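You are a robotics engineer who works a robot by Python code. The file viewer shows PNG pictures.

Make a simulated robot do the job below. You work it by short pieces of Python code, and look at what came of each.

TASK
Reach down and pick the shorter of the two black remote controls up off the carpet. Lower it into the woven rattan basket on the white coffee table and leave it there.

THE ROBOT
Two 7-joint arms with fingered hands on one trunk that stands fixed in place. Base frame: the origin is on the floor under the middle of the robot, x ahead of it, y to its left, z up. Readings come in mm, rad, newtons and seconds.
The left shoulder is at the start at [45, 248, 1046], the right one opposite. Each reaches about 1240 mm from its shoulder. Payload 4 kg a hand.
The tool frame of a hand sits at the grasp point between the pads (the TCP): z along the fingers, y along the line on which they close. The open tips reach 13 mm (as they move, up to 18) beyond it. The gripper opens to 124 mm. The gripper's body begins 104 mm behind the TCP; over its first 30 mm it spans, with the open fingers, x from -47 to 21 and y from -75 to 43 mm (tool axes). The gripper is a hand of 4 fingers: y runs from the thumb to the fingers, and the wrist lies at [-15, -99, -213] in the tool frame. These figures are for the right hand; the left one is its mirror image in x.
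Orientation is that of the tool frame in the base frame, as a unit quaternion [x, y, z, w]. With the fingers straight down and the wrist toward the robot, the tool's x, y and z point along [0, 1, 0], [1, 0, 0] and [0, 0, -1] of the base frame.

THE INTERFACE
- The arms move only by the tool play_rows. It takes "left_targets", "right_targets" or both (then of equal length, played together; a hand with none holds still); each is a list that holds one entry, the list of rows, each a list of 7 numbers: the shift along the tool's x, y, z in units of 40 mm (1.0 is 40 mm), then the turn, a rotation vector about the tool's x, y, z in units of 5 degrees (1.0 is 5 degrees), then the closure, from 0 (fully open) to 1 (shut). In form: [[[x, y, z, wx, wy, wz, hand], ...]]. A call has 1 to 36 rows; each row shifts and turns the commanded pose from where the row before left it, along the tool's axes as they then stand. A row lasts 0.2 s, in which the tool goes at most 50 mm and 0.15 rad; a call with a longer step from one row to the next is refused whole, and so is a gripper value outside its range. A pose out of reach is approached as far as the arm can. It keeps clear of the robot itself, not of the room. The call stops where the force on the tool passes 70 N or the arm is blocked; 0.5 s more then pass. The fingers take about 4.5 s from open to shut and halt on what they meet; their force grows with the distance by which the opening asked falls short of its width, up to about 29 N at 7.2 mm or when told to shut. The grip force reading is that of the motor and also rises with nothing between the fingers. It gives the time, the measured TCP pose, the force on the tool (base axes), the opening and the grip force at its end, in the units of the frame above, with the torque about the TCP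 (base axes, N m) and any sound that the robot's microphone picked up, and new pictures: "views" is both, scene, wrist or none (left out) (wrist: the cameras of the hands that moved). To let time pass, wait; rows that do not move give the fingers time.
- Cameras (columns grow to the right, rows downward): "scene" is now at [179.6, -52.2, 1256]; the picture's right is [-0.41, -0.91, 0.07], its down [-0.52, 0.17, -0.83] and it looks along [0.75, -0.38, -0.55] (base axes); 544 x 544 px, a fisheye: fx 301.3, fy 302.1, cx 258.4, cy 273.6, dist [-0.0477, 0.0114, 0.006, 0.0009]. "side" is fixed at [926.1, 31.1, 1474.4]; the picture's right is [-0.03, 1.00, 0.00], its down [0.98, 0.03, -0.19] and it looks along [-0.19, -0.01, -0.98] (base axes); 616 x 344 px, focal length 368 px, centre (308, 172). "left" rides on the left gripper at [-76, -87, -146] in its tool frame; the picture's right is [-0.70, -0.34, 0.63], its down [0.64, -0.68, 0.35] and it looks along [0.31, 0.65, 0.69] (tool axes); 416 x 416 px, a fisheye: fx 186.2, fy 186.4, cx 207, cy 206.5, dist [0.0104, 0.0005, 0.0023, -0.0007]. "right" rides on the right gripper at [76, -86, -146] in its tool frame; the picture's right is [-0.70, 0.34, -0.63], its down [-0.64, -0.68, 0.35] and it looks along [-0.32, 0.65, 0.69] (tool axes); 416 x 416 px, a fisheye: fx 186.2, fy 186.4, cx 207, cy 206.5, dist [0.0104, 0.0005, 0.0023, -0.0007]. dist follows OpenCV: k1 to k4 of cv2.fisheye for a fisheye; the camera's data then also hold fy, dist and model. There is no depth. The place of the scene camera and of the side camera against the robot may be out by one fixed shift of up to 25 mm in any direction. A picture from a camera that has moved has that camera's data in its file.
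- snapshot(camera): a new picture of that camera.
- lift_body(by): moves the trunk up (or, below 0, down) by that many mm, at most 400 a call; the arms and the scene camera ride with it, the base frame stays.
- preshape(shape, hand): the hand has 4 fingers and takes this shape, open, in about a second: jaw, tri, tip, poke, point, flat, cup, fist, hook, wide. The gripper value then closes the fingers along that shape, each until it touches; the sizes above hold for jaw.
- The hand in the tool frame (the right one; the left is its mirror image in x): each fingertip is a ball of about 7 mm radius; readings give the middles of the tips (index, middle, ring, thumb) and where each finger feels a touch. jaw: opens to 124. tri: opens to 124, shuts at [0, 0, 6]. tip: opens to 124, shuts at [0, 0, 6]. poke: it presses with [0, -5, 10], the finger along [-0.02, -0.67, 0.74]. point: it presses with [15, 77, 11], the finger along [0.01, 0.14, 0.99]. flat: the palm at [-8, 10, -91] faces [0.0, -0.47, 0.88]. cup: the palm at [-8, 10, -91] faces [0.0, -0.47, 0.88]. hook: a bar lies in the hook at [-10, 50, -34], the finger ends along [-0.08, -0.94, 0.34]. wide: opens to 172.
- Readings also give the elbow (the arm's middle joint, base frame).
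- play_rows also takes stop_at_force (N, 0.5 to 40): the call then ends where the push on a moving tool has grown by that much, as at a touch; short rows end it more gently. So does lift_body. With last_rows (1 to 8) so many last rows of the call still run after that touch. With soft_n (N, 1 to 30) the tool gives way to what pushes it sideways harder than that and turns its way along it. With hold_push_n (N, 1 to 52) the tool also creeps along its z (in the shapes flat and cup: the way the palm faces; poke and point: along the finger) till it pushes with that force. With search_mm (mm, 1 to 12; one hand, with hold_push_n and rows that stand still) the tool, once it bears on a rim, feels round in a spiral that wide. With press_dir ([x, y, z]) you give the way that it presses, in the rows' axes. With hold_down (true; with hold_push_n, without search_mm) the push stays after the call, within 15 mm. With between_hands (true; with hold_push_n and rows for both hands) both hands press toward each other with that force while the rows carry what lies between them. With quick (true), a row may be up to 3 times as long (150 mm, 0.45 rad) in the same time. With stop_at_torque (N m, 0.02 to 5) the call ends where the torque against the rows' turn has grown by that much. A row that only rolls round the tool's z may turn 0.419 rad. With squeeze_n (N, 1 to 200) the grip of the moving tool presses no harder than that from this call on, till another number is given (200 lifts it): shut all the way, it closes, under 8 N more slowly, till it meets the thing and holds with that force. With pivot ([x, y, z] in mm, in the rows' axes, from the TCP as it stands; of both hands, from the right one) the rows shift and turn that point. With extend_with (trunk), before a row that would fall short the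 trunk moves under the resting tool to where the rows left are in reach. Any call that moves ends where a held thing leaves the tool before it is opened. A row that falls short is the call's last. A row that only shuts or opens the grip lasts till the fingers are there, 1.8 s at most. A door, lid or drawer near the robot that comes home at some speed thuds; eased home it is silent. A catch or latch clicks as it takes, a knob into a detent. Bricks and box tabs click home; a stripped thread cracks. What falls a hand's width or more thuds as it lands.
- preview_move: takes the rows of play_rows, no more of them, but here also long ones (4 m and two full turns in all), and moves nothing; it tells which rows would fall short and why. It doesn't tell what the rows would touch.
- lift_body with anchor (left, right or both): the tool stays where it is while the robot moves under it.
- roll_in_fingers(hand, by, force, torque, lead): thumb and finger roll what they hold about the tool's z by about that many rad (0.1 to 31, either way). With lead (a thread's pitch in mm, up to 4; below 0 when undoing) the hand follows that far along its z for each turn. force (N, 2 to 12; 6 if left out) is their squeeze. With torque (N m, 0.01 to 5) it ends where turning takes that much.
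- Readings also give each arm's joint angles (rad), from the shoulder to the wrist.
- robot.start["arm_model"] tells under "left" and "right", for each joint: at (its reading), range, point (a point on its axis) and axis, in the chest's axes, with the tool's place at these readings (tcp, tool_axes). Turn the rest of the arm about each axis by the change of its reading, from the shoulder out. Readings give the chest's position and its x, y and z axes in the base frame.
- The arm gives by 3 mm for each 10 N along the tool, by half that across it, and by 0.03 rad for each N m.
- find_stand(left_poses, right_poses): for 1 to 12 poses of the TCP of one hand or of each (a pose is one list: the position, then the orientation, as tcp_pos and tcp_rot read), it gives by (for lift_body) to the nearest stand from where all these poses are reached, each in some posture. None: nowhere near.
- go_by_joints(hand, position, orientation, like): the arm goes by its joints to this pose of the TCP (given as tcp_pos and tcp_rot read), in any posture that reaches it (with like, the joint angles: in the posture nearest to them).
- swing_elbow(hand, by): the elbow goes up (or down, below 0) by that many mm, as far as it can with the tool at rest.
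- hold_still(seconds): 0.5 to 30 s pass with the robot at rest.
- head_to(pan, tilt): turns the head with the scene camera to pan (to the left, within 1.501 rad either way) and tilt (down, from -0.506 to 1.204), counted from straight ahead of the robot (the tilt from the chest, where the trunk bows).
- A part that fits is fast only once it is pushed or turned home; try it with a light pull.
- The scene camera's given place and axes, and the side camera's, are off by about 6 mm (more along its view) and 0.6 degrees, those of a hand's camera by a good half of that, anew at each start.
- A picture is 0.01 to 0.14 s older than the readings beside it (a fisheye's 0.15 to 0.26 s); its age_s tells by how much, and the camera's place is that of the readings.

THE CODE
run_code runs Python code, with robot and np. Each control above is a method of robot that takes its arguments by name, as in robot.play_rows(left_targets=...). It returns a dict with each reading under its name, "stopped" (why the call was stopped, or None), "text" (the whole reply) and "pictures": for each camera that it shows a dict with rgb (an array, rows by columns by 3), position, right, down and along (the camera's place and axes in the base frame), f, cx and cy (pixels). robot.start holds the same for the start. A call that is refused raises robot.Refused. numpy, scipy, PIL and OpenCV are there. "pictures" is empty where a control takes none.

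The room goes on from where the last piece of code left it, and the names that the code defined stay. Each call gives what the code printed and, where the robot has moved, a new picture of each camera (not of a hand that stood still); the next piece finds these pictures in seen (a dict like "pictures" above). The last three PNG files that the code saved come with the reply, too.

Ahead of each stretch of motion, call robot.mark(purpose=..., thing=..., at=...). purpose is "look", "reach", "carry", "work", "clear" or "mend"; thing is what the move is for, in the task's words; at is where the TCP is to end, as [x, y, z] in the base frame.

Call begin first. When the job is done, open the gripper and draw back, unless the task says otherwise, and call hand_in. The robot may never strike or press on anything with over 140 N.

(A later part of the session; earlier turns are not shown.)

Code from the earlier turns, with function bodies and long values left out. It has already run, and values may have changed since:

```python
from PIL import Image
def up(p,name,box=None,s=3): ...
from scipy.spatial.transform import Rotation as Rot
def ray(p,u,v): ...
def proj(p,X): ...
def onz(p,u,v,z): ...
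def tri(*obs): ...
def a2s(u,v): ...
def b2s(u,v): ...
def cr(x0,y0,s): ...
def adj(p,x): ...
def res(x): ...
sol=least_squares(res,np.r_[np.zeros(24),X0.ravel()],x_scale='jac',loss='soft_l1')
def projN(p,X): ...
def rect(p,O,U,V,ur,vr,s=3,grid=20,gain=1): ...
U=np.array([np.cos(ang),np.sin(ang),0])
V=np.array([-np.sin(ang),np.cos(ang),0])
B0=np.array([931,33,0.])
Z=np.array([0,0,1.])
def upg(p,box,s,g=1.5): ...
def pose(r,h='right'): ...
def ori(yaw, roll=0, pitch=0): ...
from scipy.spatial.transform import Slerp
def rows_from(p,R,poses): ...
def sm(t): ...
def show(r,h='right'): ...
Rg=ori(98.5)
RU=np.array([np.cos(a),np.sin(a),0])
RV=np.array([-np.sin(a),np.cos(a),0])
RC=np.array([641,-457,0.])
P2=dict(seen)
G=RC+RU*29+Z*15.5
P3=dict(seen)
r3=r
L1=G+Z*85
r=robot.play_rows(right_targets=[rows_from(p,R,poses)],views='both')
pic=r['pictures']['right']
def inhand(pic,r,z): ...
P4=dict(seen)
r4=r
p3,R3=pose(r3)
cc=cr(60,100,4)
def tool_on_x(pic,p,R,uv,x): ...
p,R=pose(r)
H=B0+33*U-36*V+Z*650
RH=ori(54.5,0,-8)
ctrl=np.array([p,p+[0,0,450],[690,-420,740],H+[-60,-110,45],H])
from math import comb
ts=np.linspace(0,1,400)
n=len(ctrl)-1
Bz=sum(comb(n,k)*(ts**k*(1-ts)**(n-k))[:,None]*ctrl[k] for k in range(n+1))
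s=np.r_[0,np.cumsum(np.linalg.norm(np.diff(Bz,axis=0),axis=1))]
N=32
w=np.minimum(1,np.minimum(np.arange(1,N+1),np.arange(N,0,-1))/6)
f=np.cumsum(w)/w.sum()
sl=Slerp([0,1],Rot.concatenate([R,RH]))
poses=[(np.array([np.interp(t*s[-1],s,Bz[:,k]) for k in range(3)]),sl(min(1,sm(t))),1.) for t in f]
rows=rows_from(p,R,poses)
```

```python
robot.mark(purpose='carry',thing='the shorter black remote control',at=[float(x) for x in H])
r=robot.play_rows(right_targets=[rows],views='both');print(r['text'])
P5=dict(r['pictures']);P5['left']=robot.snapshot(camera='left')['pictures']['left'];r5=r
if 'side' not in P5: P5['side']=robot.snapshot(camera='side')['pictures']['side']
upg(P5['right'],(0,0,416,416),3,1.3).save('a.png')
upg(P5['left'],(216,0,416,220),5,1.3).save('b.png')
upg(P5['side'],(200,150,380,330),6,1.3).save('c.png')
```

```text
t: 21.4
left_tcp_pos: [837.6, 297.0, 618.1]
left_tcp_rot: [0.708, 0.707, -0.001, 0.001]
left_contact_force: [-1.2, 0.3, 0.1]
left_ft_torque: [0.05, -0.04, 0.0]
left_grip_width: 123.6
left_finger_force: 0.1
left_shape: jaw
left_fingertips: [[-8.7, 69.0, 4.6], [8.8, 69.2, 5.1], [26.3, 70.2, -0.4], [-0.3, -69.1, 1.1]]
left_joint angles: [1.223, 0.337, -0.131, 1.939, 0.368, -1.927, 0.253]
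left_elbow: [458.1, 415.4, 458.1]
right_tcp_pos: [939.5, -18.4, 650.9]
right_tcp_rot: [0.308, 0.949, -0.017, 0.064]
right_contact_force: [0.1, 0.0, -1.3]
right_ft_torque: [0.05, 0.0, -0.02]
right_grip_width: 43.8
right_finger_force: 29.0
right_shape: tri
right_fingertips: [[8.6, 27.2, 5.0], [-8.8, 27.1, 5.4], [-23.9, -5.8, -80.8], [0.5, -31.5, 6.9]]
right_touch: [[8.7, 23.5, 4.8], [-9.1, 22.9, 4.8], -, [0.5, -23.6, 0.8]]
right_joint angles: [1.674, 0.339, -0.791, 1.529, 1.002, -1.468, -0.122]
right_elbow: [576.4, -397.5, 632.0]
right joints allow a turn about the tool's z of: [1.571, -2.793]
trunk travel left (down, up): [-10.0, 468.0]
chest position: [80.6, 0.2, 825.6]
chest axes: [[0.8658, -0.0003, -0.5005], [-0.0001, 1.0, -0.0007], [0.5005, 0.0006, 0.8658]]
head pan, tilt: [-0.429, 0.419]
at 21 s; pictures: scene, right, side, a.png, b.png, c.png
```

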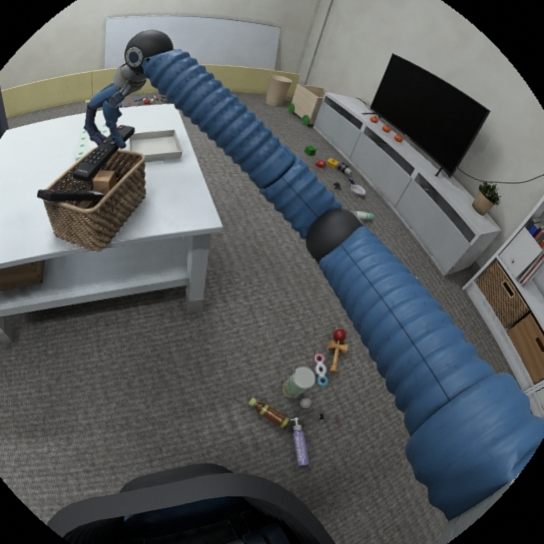

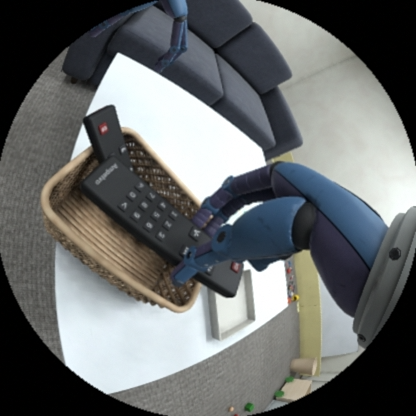

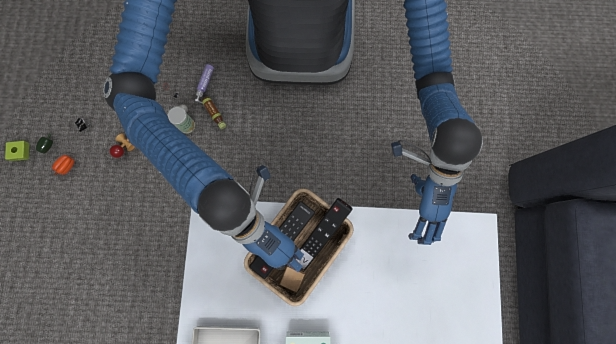

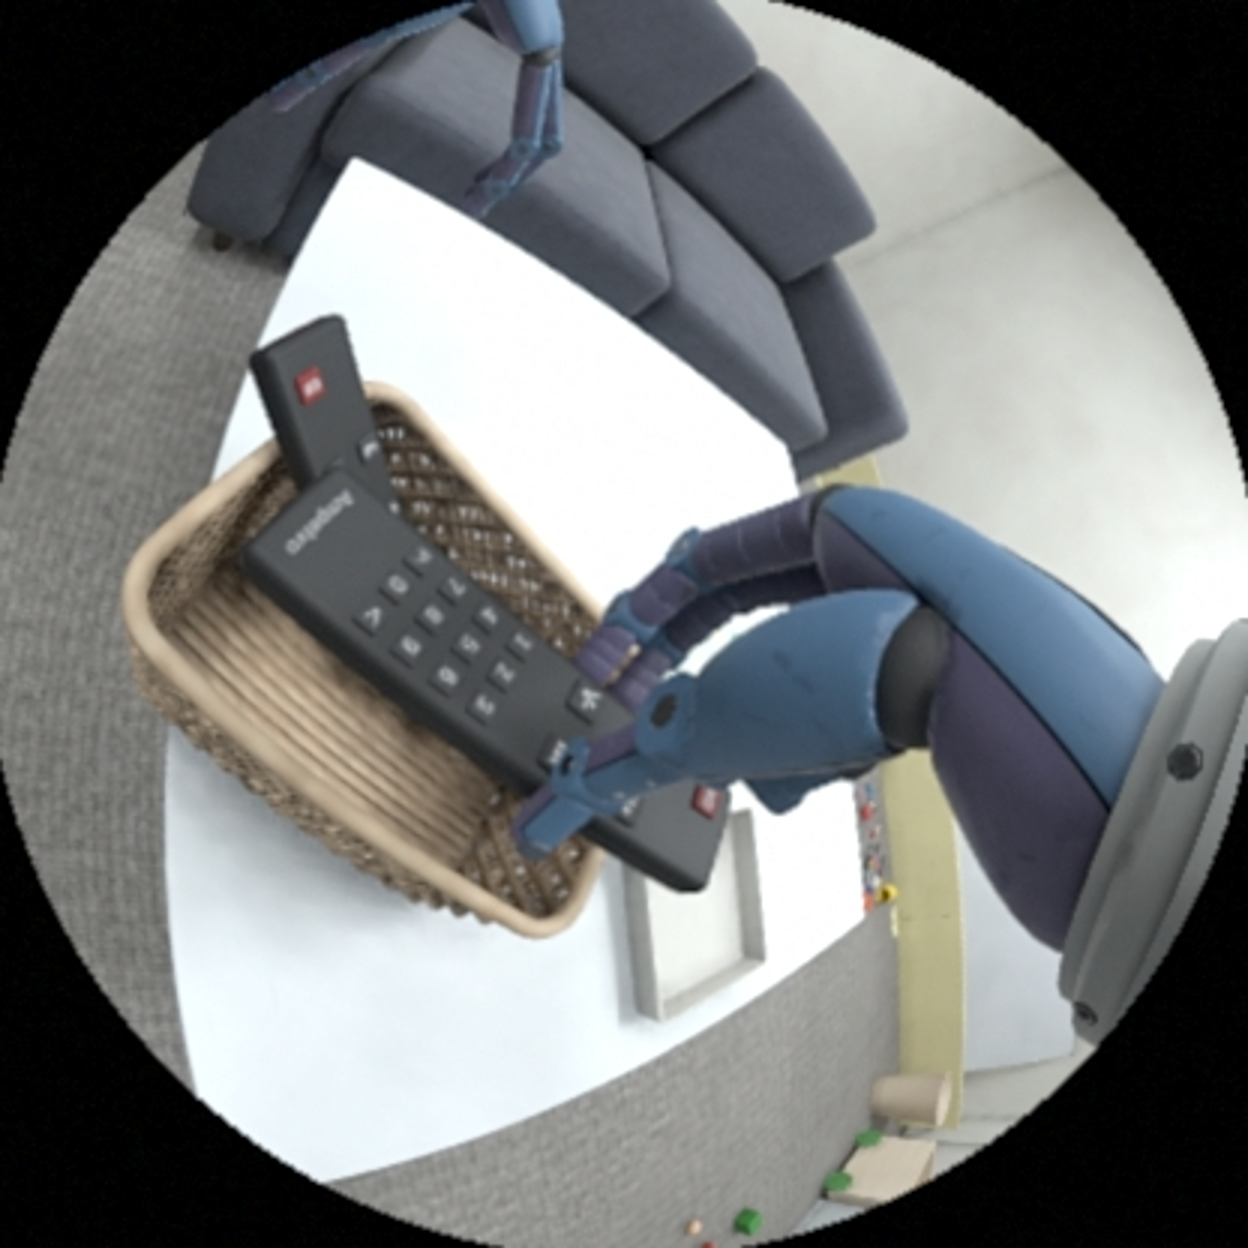

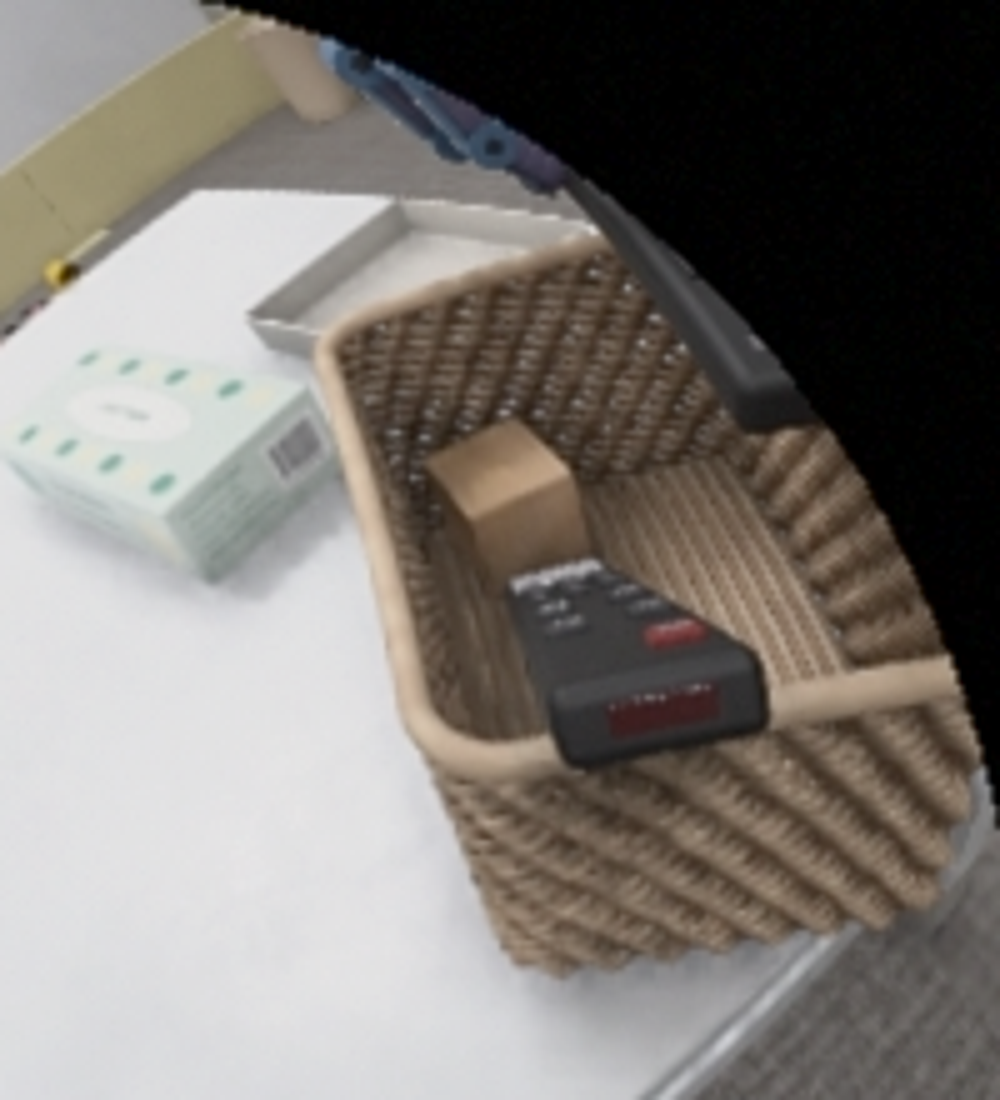

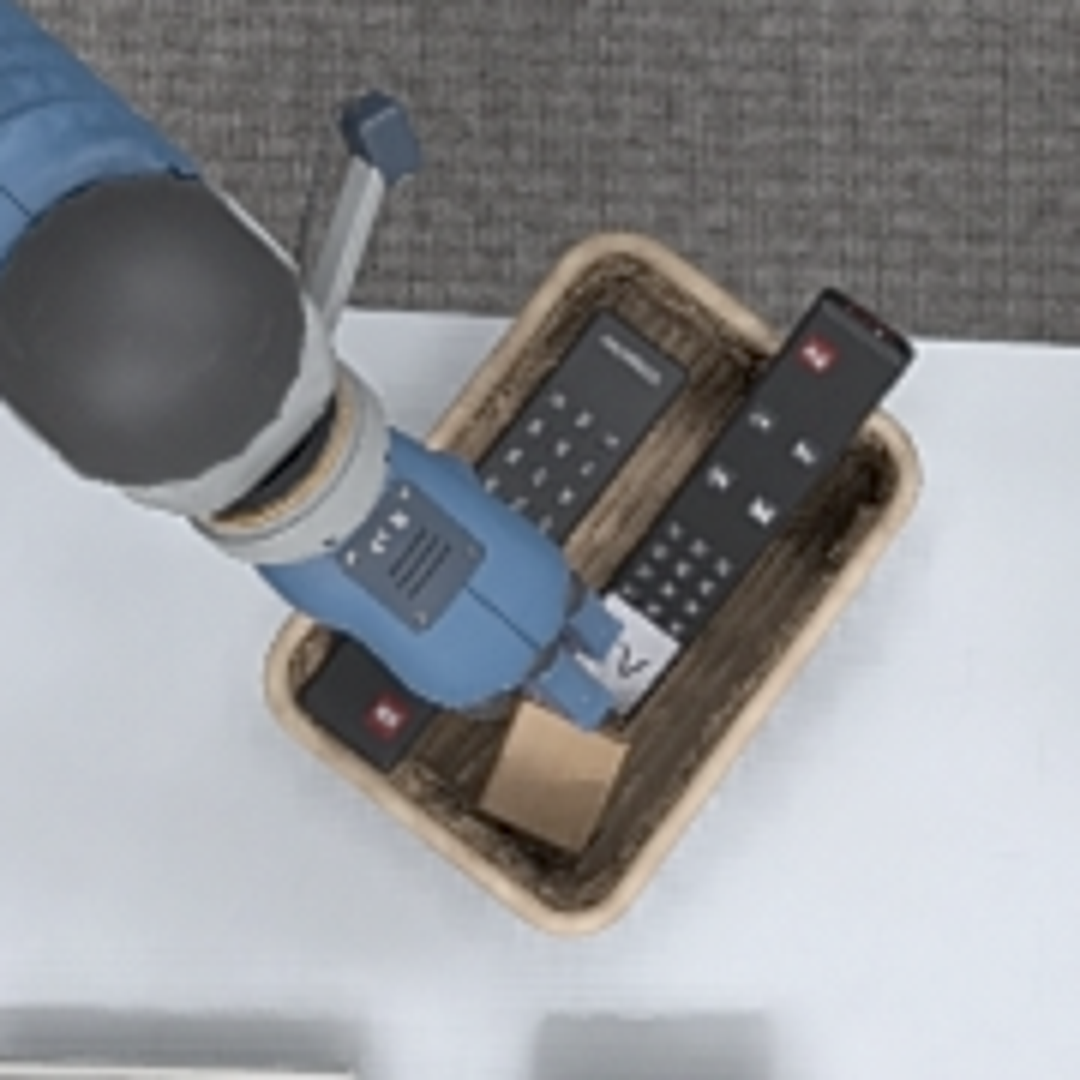

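```python
BM=np.array([U,V,Z])
def toB(x): return (np.array(x)-B0)@BM.T
p,R=pose(r);print('tcp',toB(p),np.degrees((RH.inv()*R).as_rotvec()))
def sidec(pic): return adj(pic,sol.x[:6])
S5=sidec(P5['side'])
Image.fromarray(np.vstack([rect(P5['right'],B0+Z*574,U,V,(-160,160),(-110,110),3),rect(P5['right'],B0+Z*458,U,V,(-160,160),(-110,110),3)])).save('a.png')
Image.fromarray(np.vstack([rect(P5['left'],B0+Z*574,U,V,(-160,160),(-110,110),3),rect(P5['left'],B0+Z*458,U,V,(-160,160),(-110,110),3)])).save('b.png')
Image.fromarray(np.vstack([inhand(P4['right'],r4,-1),inhand(P5['right'],r,-1)])).save('c.png')
c6=cr(200,150,6);c3=cr(0,0,3);l5=cr(216,0,5)
for n,ob in {'red':[(S5,*c6(385,716)),(P5['right'],*c3(708,800))],
 'free+y':[(S5,*c6(690,375)),(P5['right'],*c3(339,463)),(P5['left'],*l5(742,393))],
 'free-y':[(S5,*c6(604,309)),(P5['right'],*c3(243,548))],
 'far-y':[(S5,*c6(297,697)),(P5['right'],*c3(703,888))],
 'red2':[(S5,*c6(817,356)),(P5['right'],*c3(310,387)),(P5['left'],*l5(676,630))]}.items():
    x,e=tri(*ob);print(n,toB(x),R.inv().apply(x-p),e)
for n,ob in {'DIP':[(P5['right'],*c3(617,607)),(P5['left'],*l5(494,147))],'PIP':[(P5['right'],*c3(686,541)),(P5['left'],*l5(360,66))]}.items():
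    x,e=tri(*ob);print(n,R.inv().apply(x-p),e)
for a_,b_ in [((526,699),(570,474)),((628,742),(472,515)),((586,850),(427,462)),((478,806),(520,420))]:
    x,e=tri((S5,*c6(*a_)),(P5['left'],*l5(*b_)));print('block',toB(x),e)
```

```text
tcp [ 36.8 -36.9 650.9] [-0.3  0.4  0.5]
red [ 84.6 -30.6 663.8] [-49.    6.8  -6.4] [1.3, 1.3]
free+y [-82.  -18.2 634.8] [120.   17.7   0.4] [1.3, 2.2, 1.2]
free-y [-83.3 -59.4 626.3] [122.1 -23.6   8.4] [1.4, 1.4]
far-y [ 98.6 -60.1 662. ] [-62.9 -22.6  -3. ] [1.5, 1.5]
red2 [-118.9   15.   608.7] [160.3  50.4  21.5] [2.3, 2.6, 1.8]
DIP [ 21.5  37.4 -15.8] [0.5, 0.5]
PIP [ 19.7  58.5 -45.3] [4.9, 4.9]
block [ 60.5   6.4 513. ] [0.2, 0.2]
block [ 48.1  50.9 516.5] [0.6, 0.6]
block [ 93.5  62.4 514.3] [1.7, 1.7]
block [107.2  16.1 511.4] [1.2, 1.2]
at 21 s; pictures: a.png, b.png, c.png
```

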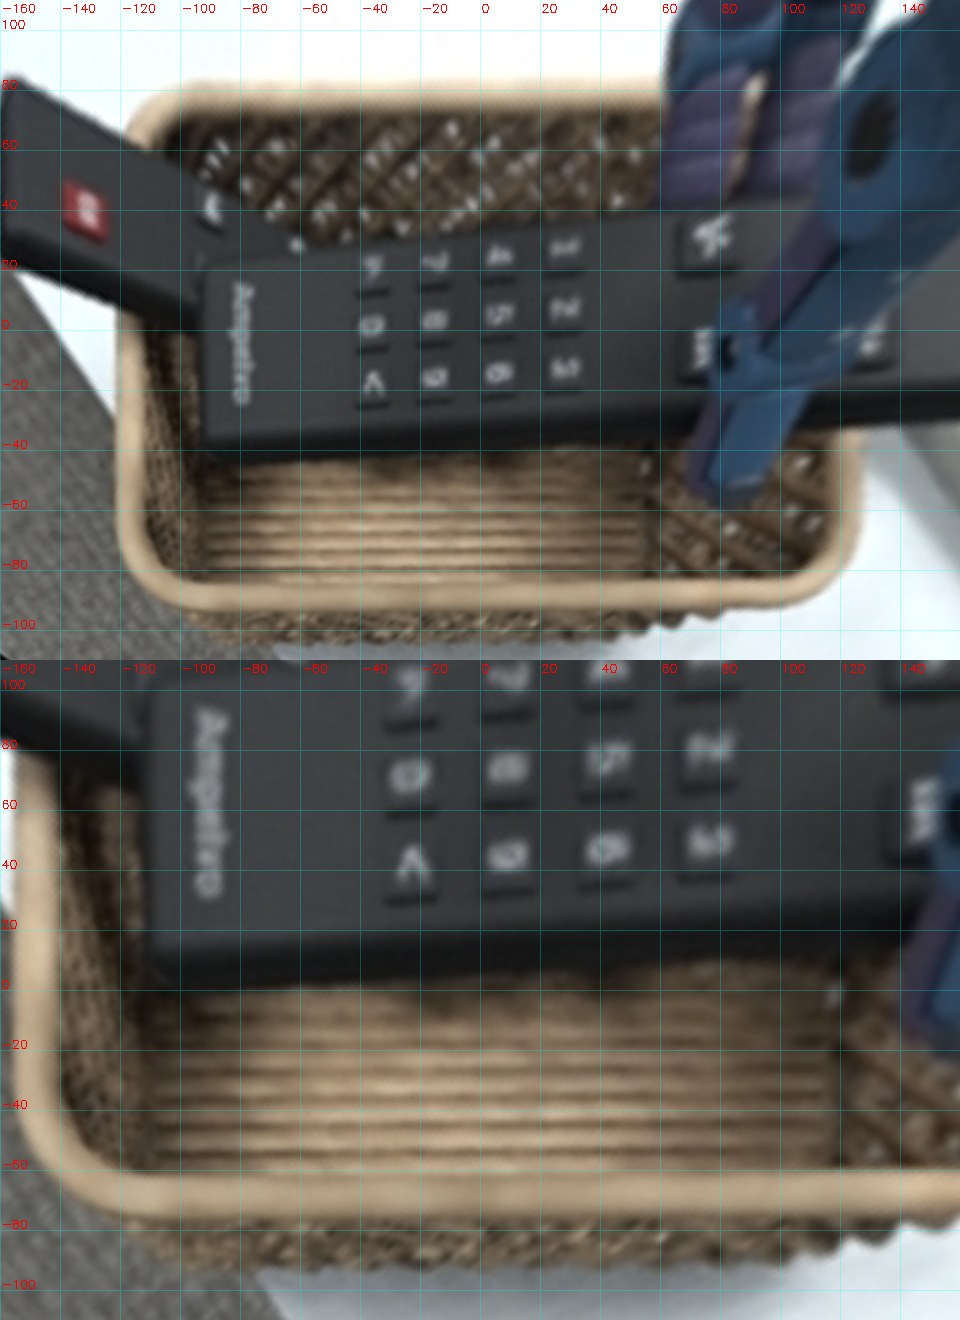

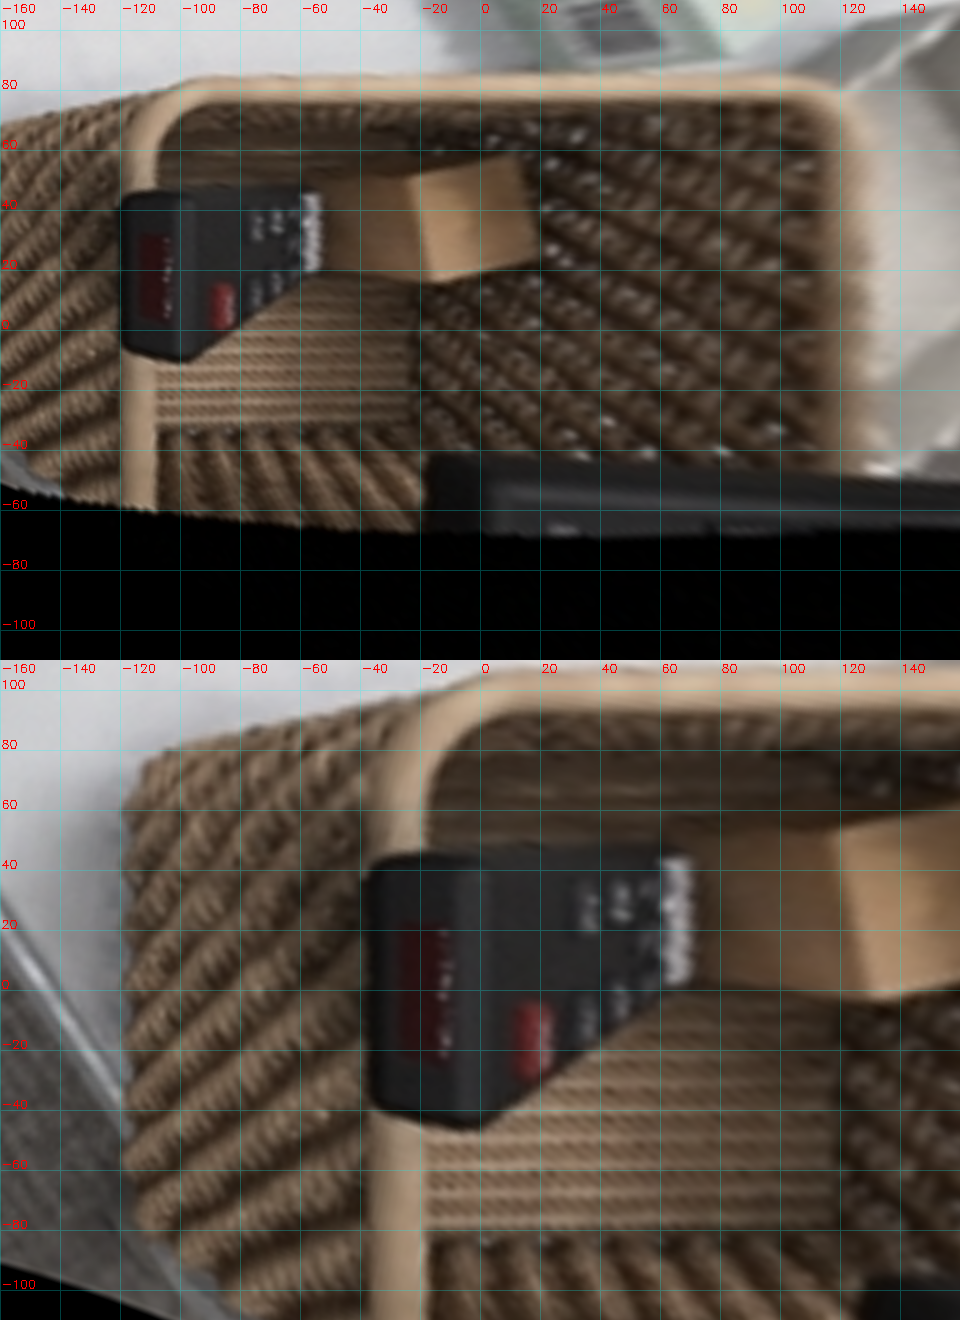

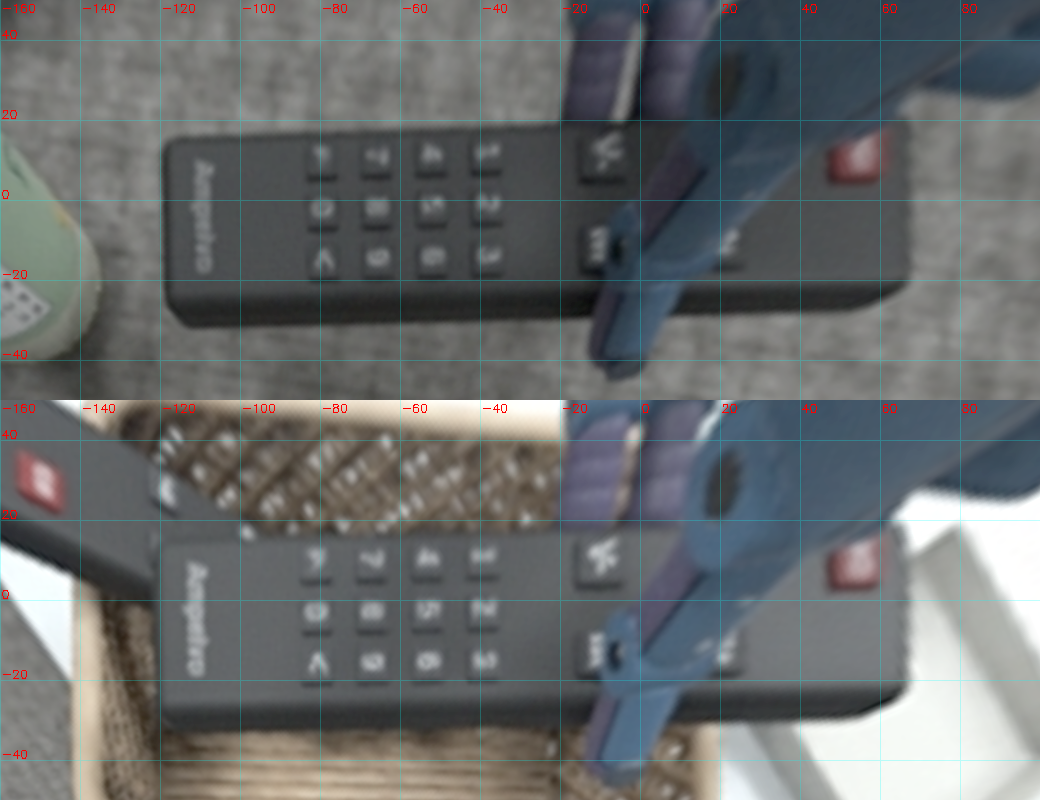

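```python
p,R=pose(r)
T1=B0+37*U-36*V+Z*520
robot.mark(purpose='carry',thing='the shorter black remote control',at=[float(x) for x in B0+37*U-36*V+Z*496])
N=10
poses=[(p+(T1-p)*sm(i/N),R,1.) for i in range(1,N+1)]
r=robot.play_rows(right_targets=[rows_from(p,R,poses)],views='both');show(r)
p,R=pose(r);print('tcp',toB(p),np.degrees((RH.inv()*R).as_rotvec()))
def look():
    Q={c:robot.snapshot(camera=c)['pictures'][c] for c in ('right','left','side')}
    upg(Q['right'],(0,30,330,360),3,1.3).save('a.png')
    upg(Q['left'],(266,20,416,180),7,1.5).save('b.png')
    upg(Q['side'],(220,170,370,320),6,1.3).save('c.png')
    return Q
P6=look();r6=r
```

```text
t: 23.7
right_tcp_pos: [940.2, -19.3, 519.9]
right_tcp_rot: [0.307, 0.949, -0.016, 0.064]
right_contact_force: [-0.1, 0.0, -1.4]
right_ft_torque: [-0.03, 0.01, 0.0]
right_grip_width: 43.2
right_finger_force: 29.3
right_shape: tri
right_fingertips: [[8.6, 27.2, 5.0], [-8.8, 27.1, 5.4], [-23.9, -5.8, -80.8], [0.5, -31.5, 6.9]]
right_touch: [[9.1, 23.6, 5.6], [-9.0, 22.5, 4.7], -, [1.3, -23.1, 0.7]]
right_joint angles: [1.529, 0.36, -0.838, 1.524, 0.93, -1.319, -0.161]
right_elbow: [543.8, -406.4, 564.3]
right joints allow a turn about the tool's z of: [1.745, -2.793]
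trunk travel left (down, up): [-10.0, 468.0]
chest position: [80.6, 0.2, 825.2]
chest axes: [[0.8654, -0.0003, -0.501], [0.0, 1.0, -0.0007], [0.501, 0.0006, 0.8654]]
head pan, tilt: [-0.429, 0.419]
tcp [ 37.9 -37.2 519.9] [-0.5  0.4  0.4]
at 24 s; pictures: scene, right, side, a.png, b.png, c.png
```

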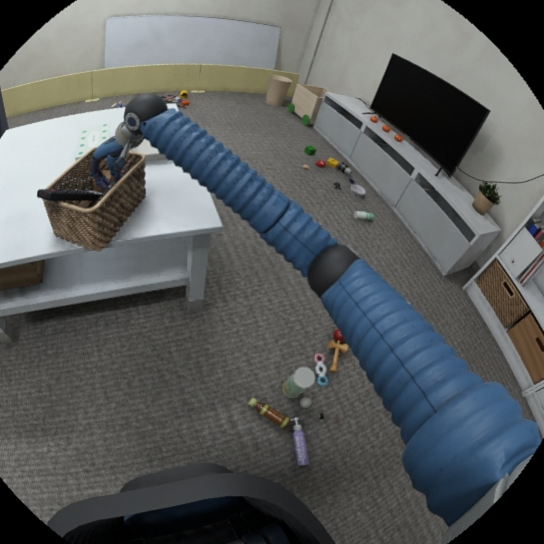

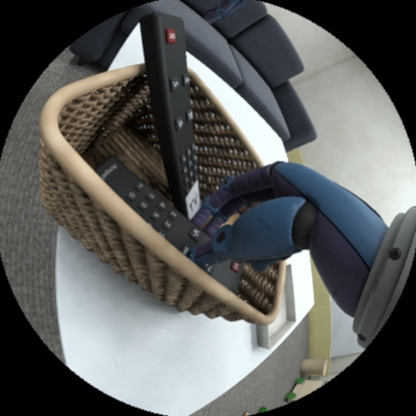

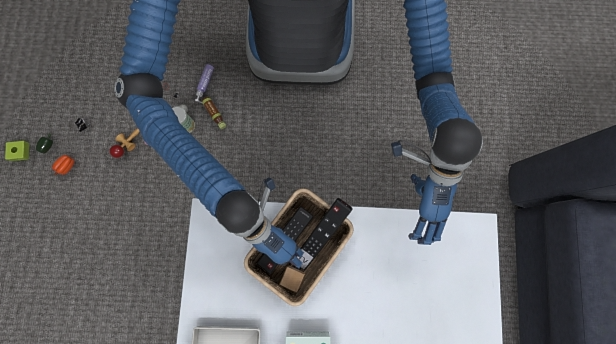

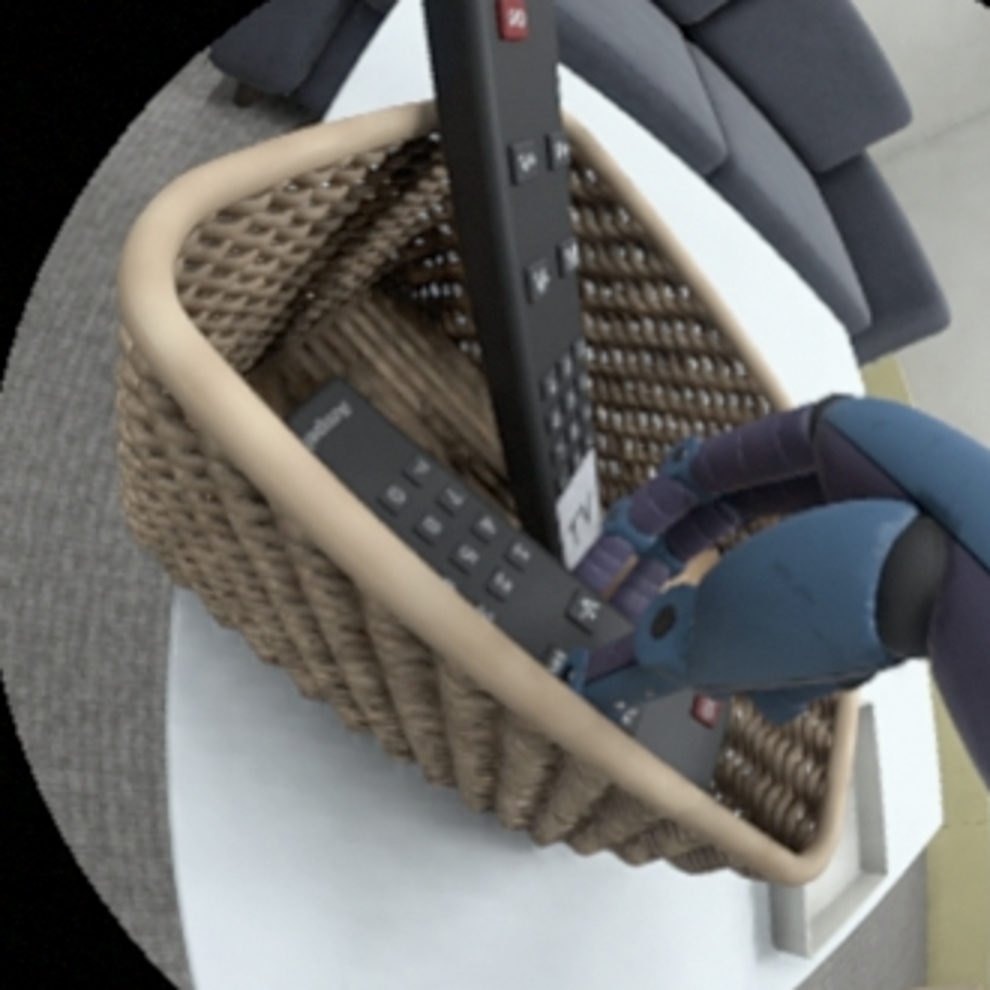

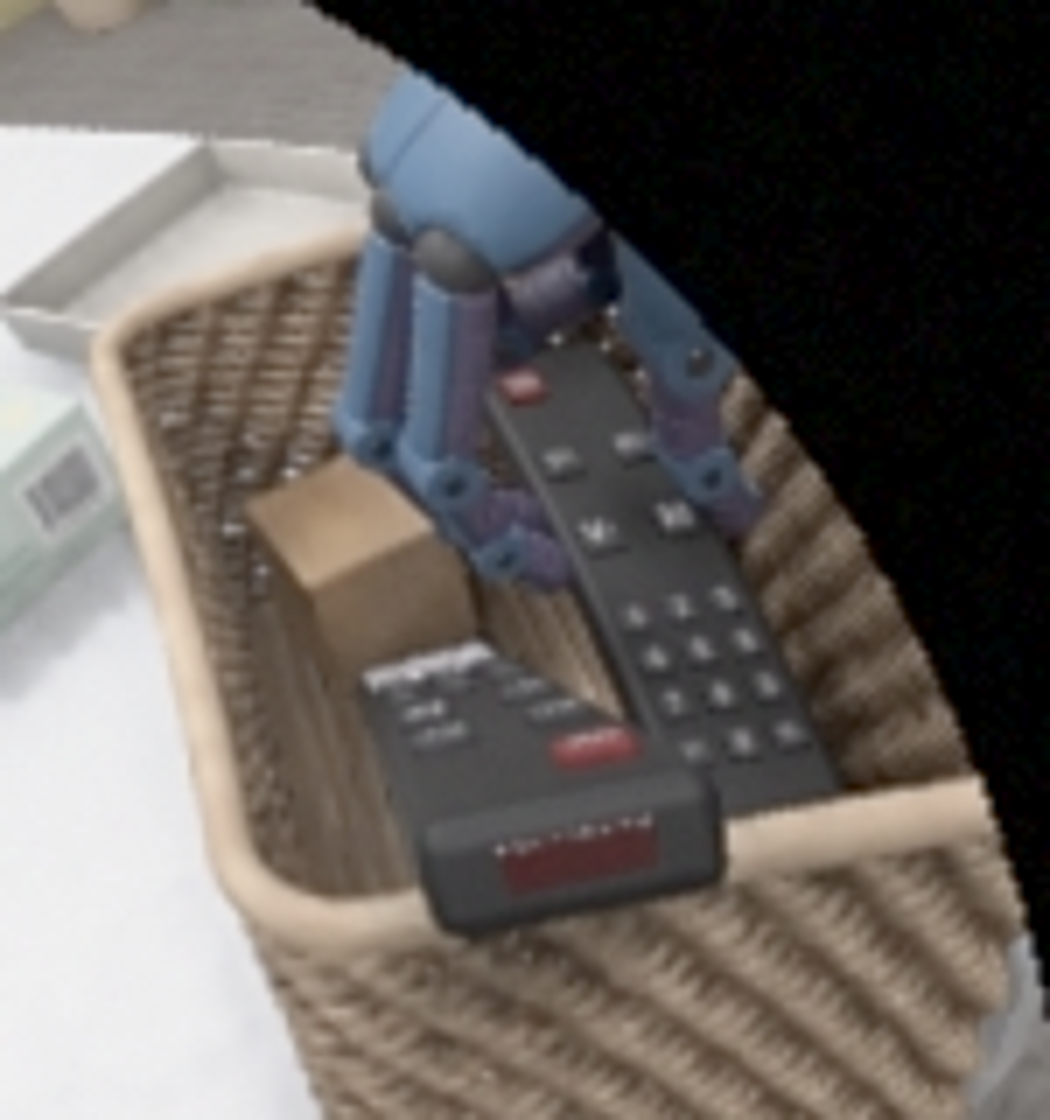

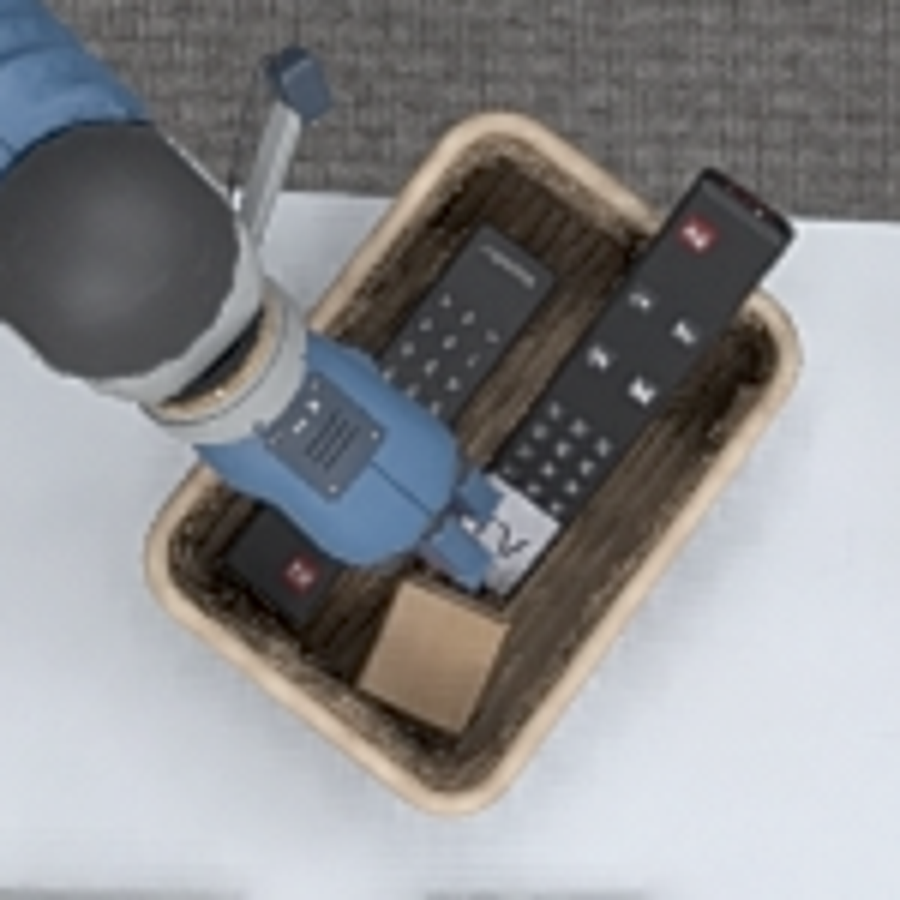

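```python
p,R=pose(r)
T2=B0+38*U-37*V+Z*494
robot.mark(purpose='carry',thing='the shorter black remote control',at=[float(x) for x in T2])
f=np.cumsum([4,4,4,3,3,2,2,2,2.]);f/=f[-1]
poses=[(p+(T2-p)*t,R,1.) for t in f]
r=robot.play_rows(right_targets=[rows_from(p,R,poses)],stop_at_force=2.0);show(r);print(r['stopped'])
p,R=pose(r);print('tcp',toB(p),np.degrees((RH.inv()*R).as_rotvec()))
P7=look();r7=r
Image.fromarray(np.vstack([inhand(P6['right'],r6,-1),inhand(P7['right'],r,-1)])).save('c.png')
```

```text
t: 26.3
right_tcp_pos: [940.2, -18.7, 496.0]
right_tcp_rot: [0.307, 0.95, -0.016, 0.063]
right_contact_force: [0.1, -0.3, -0.1]
right_ft_torque: [-0.03, -0.01, -0.03]
right_grip_width: 42.3
right_finger_force: 28.9
right_shape: tri
right_fingertips: [[8.6, 27.2, 5.0], [-8.8, 27.1, 5.4], [-23.9, -5.8, -80.8], [0.0, -32.2, 7.3]]
right_touch: [[8.1, 23.1, 4.4], [-8.1, 22.9, 4.5], -, [1.0, -22.8, 1.0]]
right_joint angles: [1.503, 0.36, -0.845, 1.517, 0.915, -1.292, -0.169]
right_elbow: [534.9, -405.2, 553.0]
right joints allow a turn about the tool's z of: [2.443, -2.793]
trunk travel left (down, up): [-10.0, 468.0]
chest position: [80.6, 0.1, 825.2]
chest axes: [[0.8654, -0.0004, -0.501], [0.0, 1.0, -0.0007], [0.501, 0.0006, 0.8654]]
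head pan, tilt: [-0.429, 0.419]
stopped in row 9 (right hand): the force on the tool changed by as much as was asked; the commanded pose now lies on the row's line, as far along as the tool got
stopped in row 9 (right hand): the force on the tool changed by as much as was asked; the commanded pose now lies on the row's line, as far along as the tool got
tcp [ 37.5 -36.7 496. ] [-0.4  0.6  0.3]
at 26 s; pictures: scene, right, side, a.png, b.png, c.png
```

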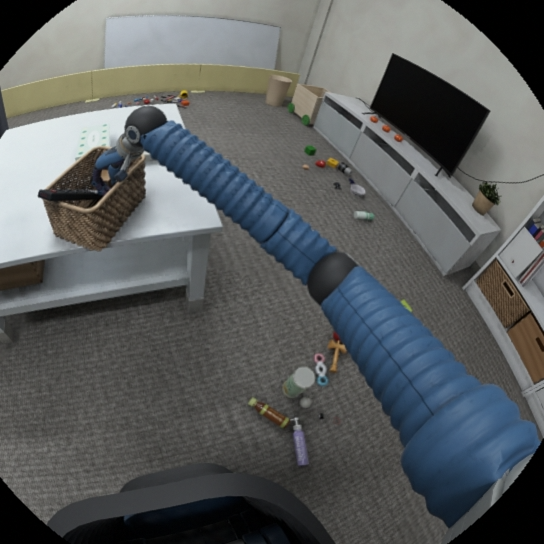

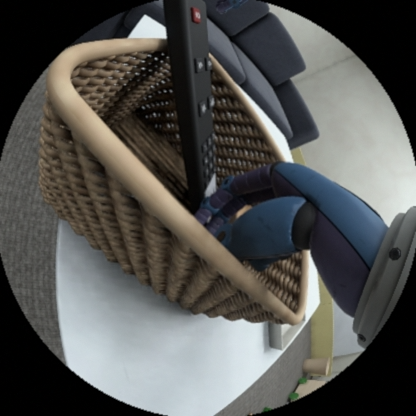

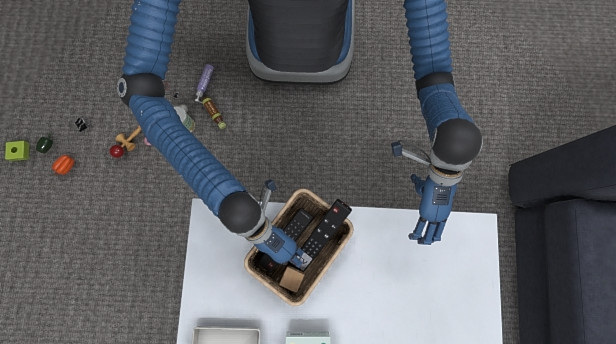

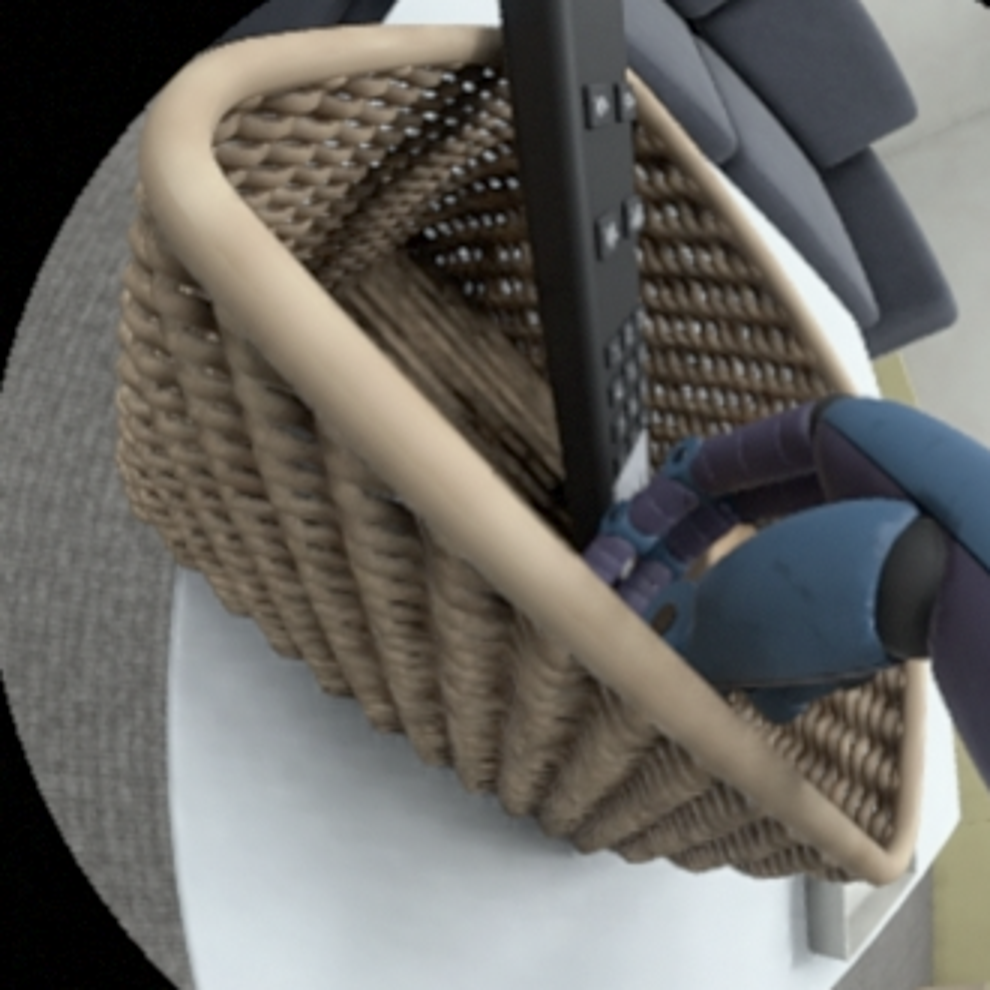

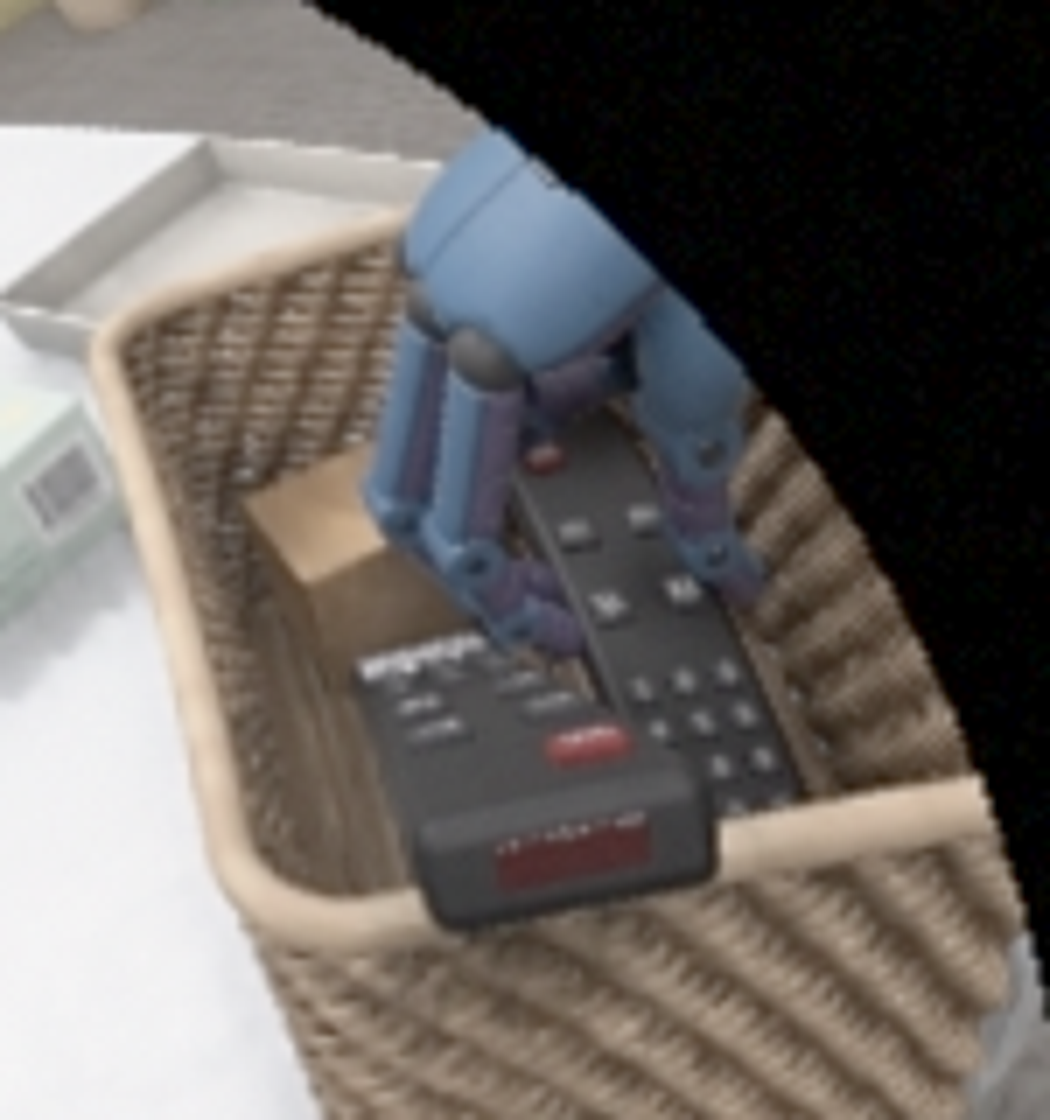

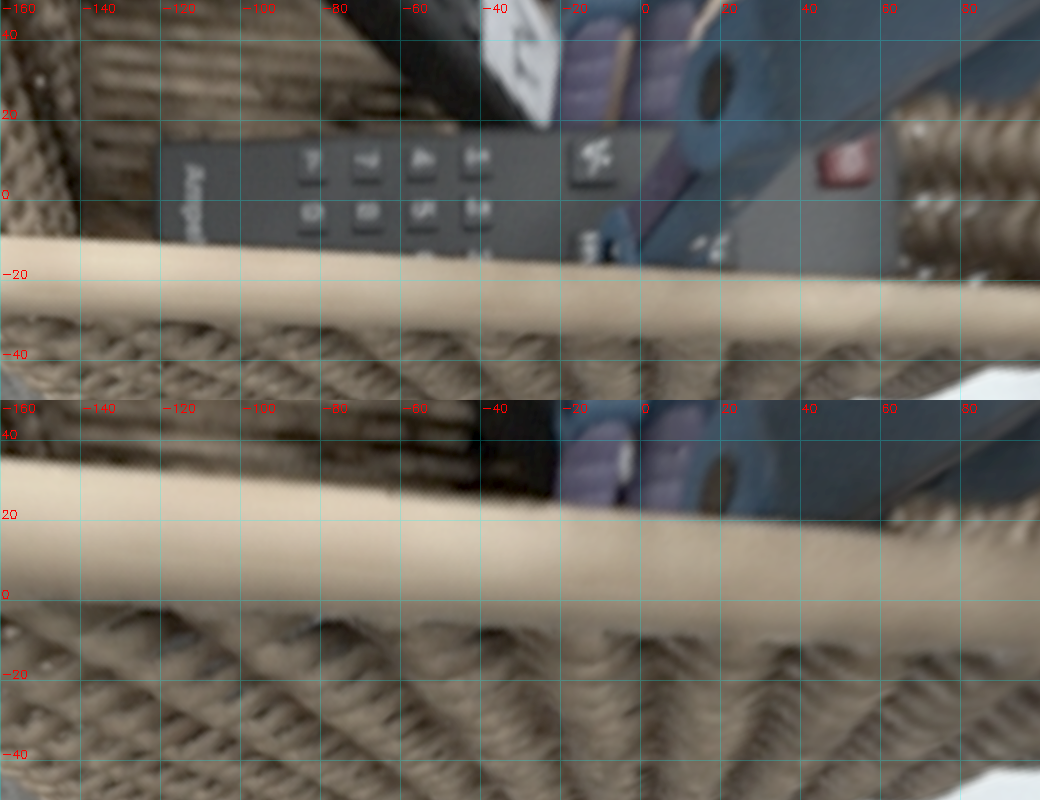

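```python
robot.mark(purpose='clear',thing='the shorter black remote control',at=[float(x) for x in p])
r=robot.play_rows(right_targets=[[[0,0,0,0,0,0,.58],[0,0,0,0,0,0,.58]]]);show(r);print(r['stopped'])
p,R=pose(r);print('tcp',toB(p))
P8=look();r8=r
Image.fromarray(np.vstack([rect(sidec(q['side']),B0+Z*490,U,V,(-170,150),(-105,105),3,gain=1.3) for q in (P6,P8)])).save('c.png')
```

```text
t: 27.9
right_tcp_pos: [940.8, -19.3, 495.3]
right_tcp_rot: [0.307, 0.95, -0.016, 0.063]
right_contact_force: [1.2, 2.5, 0.0]
right_mean force: [0.7, 0.56, -0.42]
right_ft_torque: [0.07, 0.02, -0.05]
right_grip_width: 54.1
right_finger_force: 0.0
right_shape: tri
right_fingertips: [[8.9, 32.9, 4.9], [-9.3, 32.1, 5.9], [-24.1, -7.6, -79.0], [0.9, -35.5, 7.9]]
right_touch: [[14.5, 48.2, -4.1], -, -, [3.8, -44.6, 10.5]]
right_joint angles: [1.503, 0.36, -0.845, 1.515, 0.915, -1.29, -0.169]
right_elbow: [535.1, -404.6, 557.5]
right joints allow a turn about the tool's z of: [2.443, -2.793]
trunk travel left (down, up): [-10.0, 468.0]
chest position: [80.5, 0.3, 825.3]
chest axes: [[0.8655, -0.0003, -0.5008], [-0.0001, 1.0, -0.0008], [0.5008, 0.0008, 0.8655]]
head pan, tilt: [-0.429, 0.419]
None
tcp [ 38.3 -36.9 495.3]
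at 28 s; pictures: scene, right, side, a.png, b.png, c.png
```

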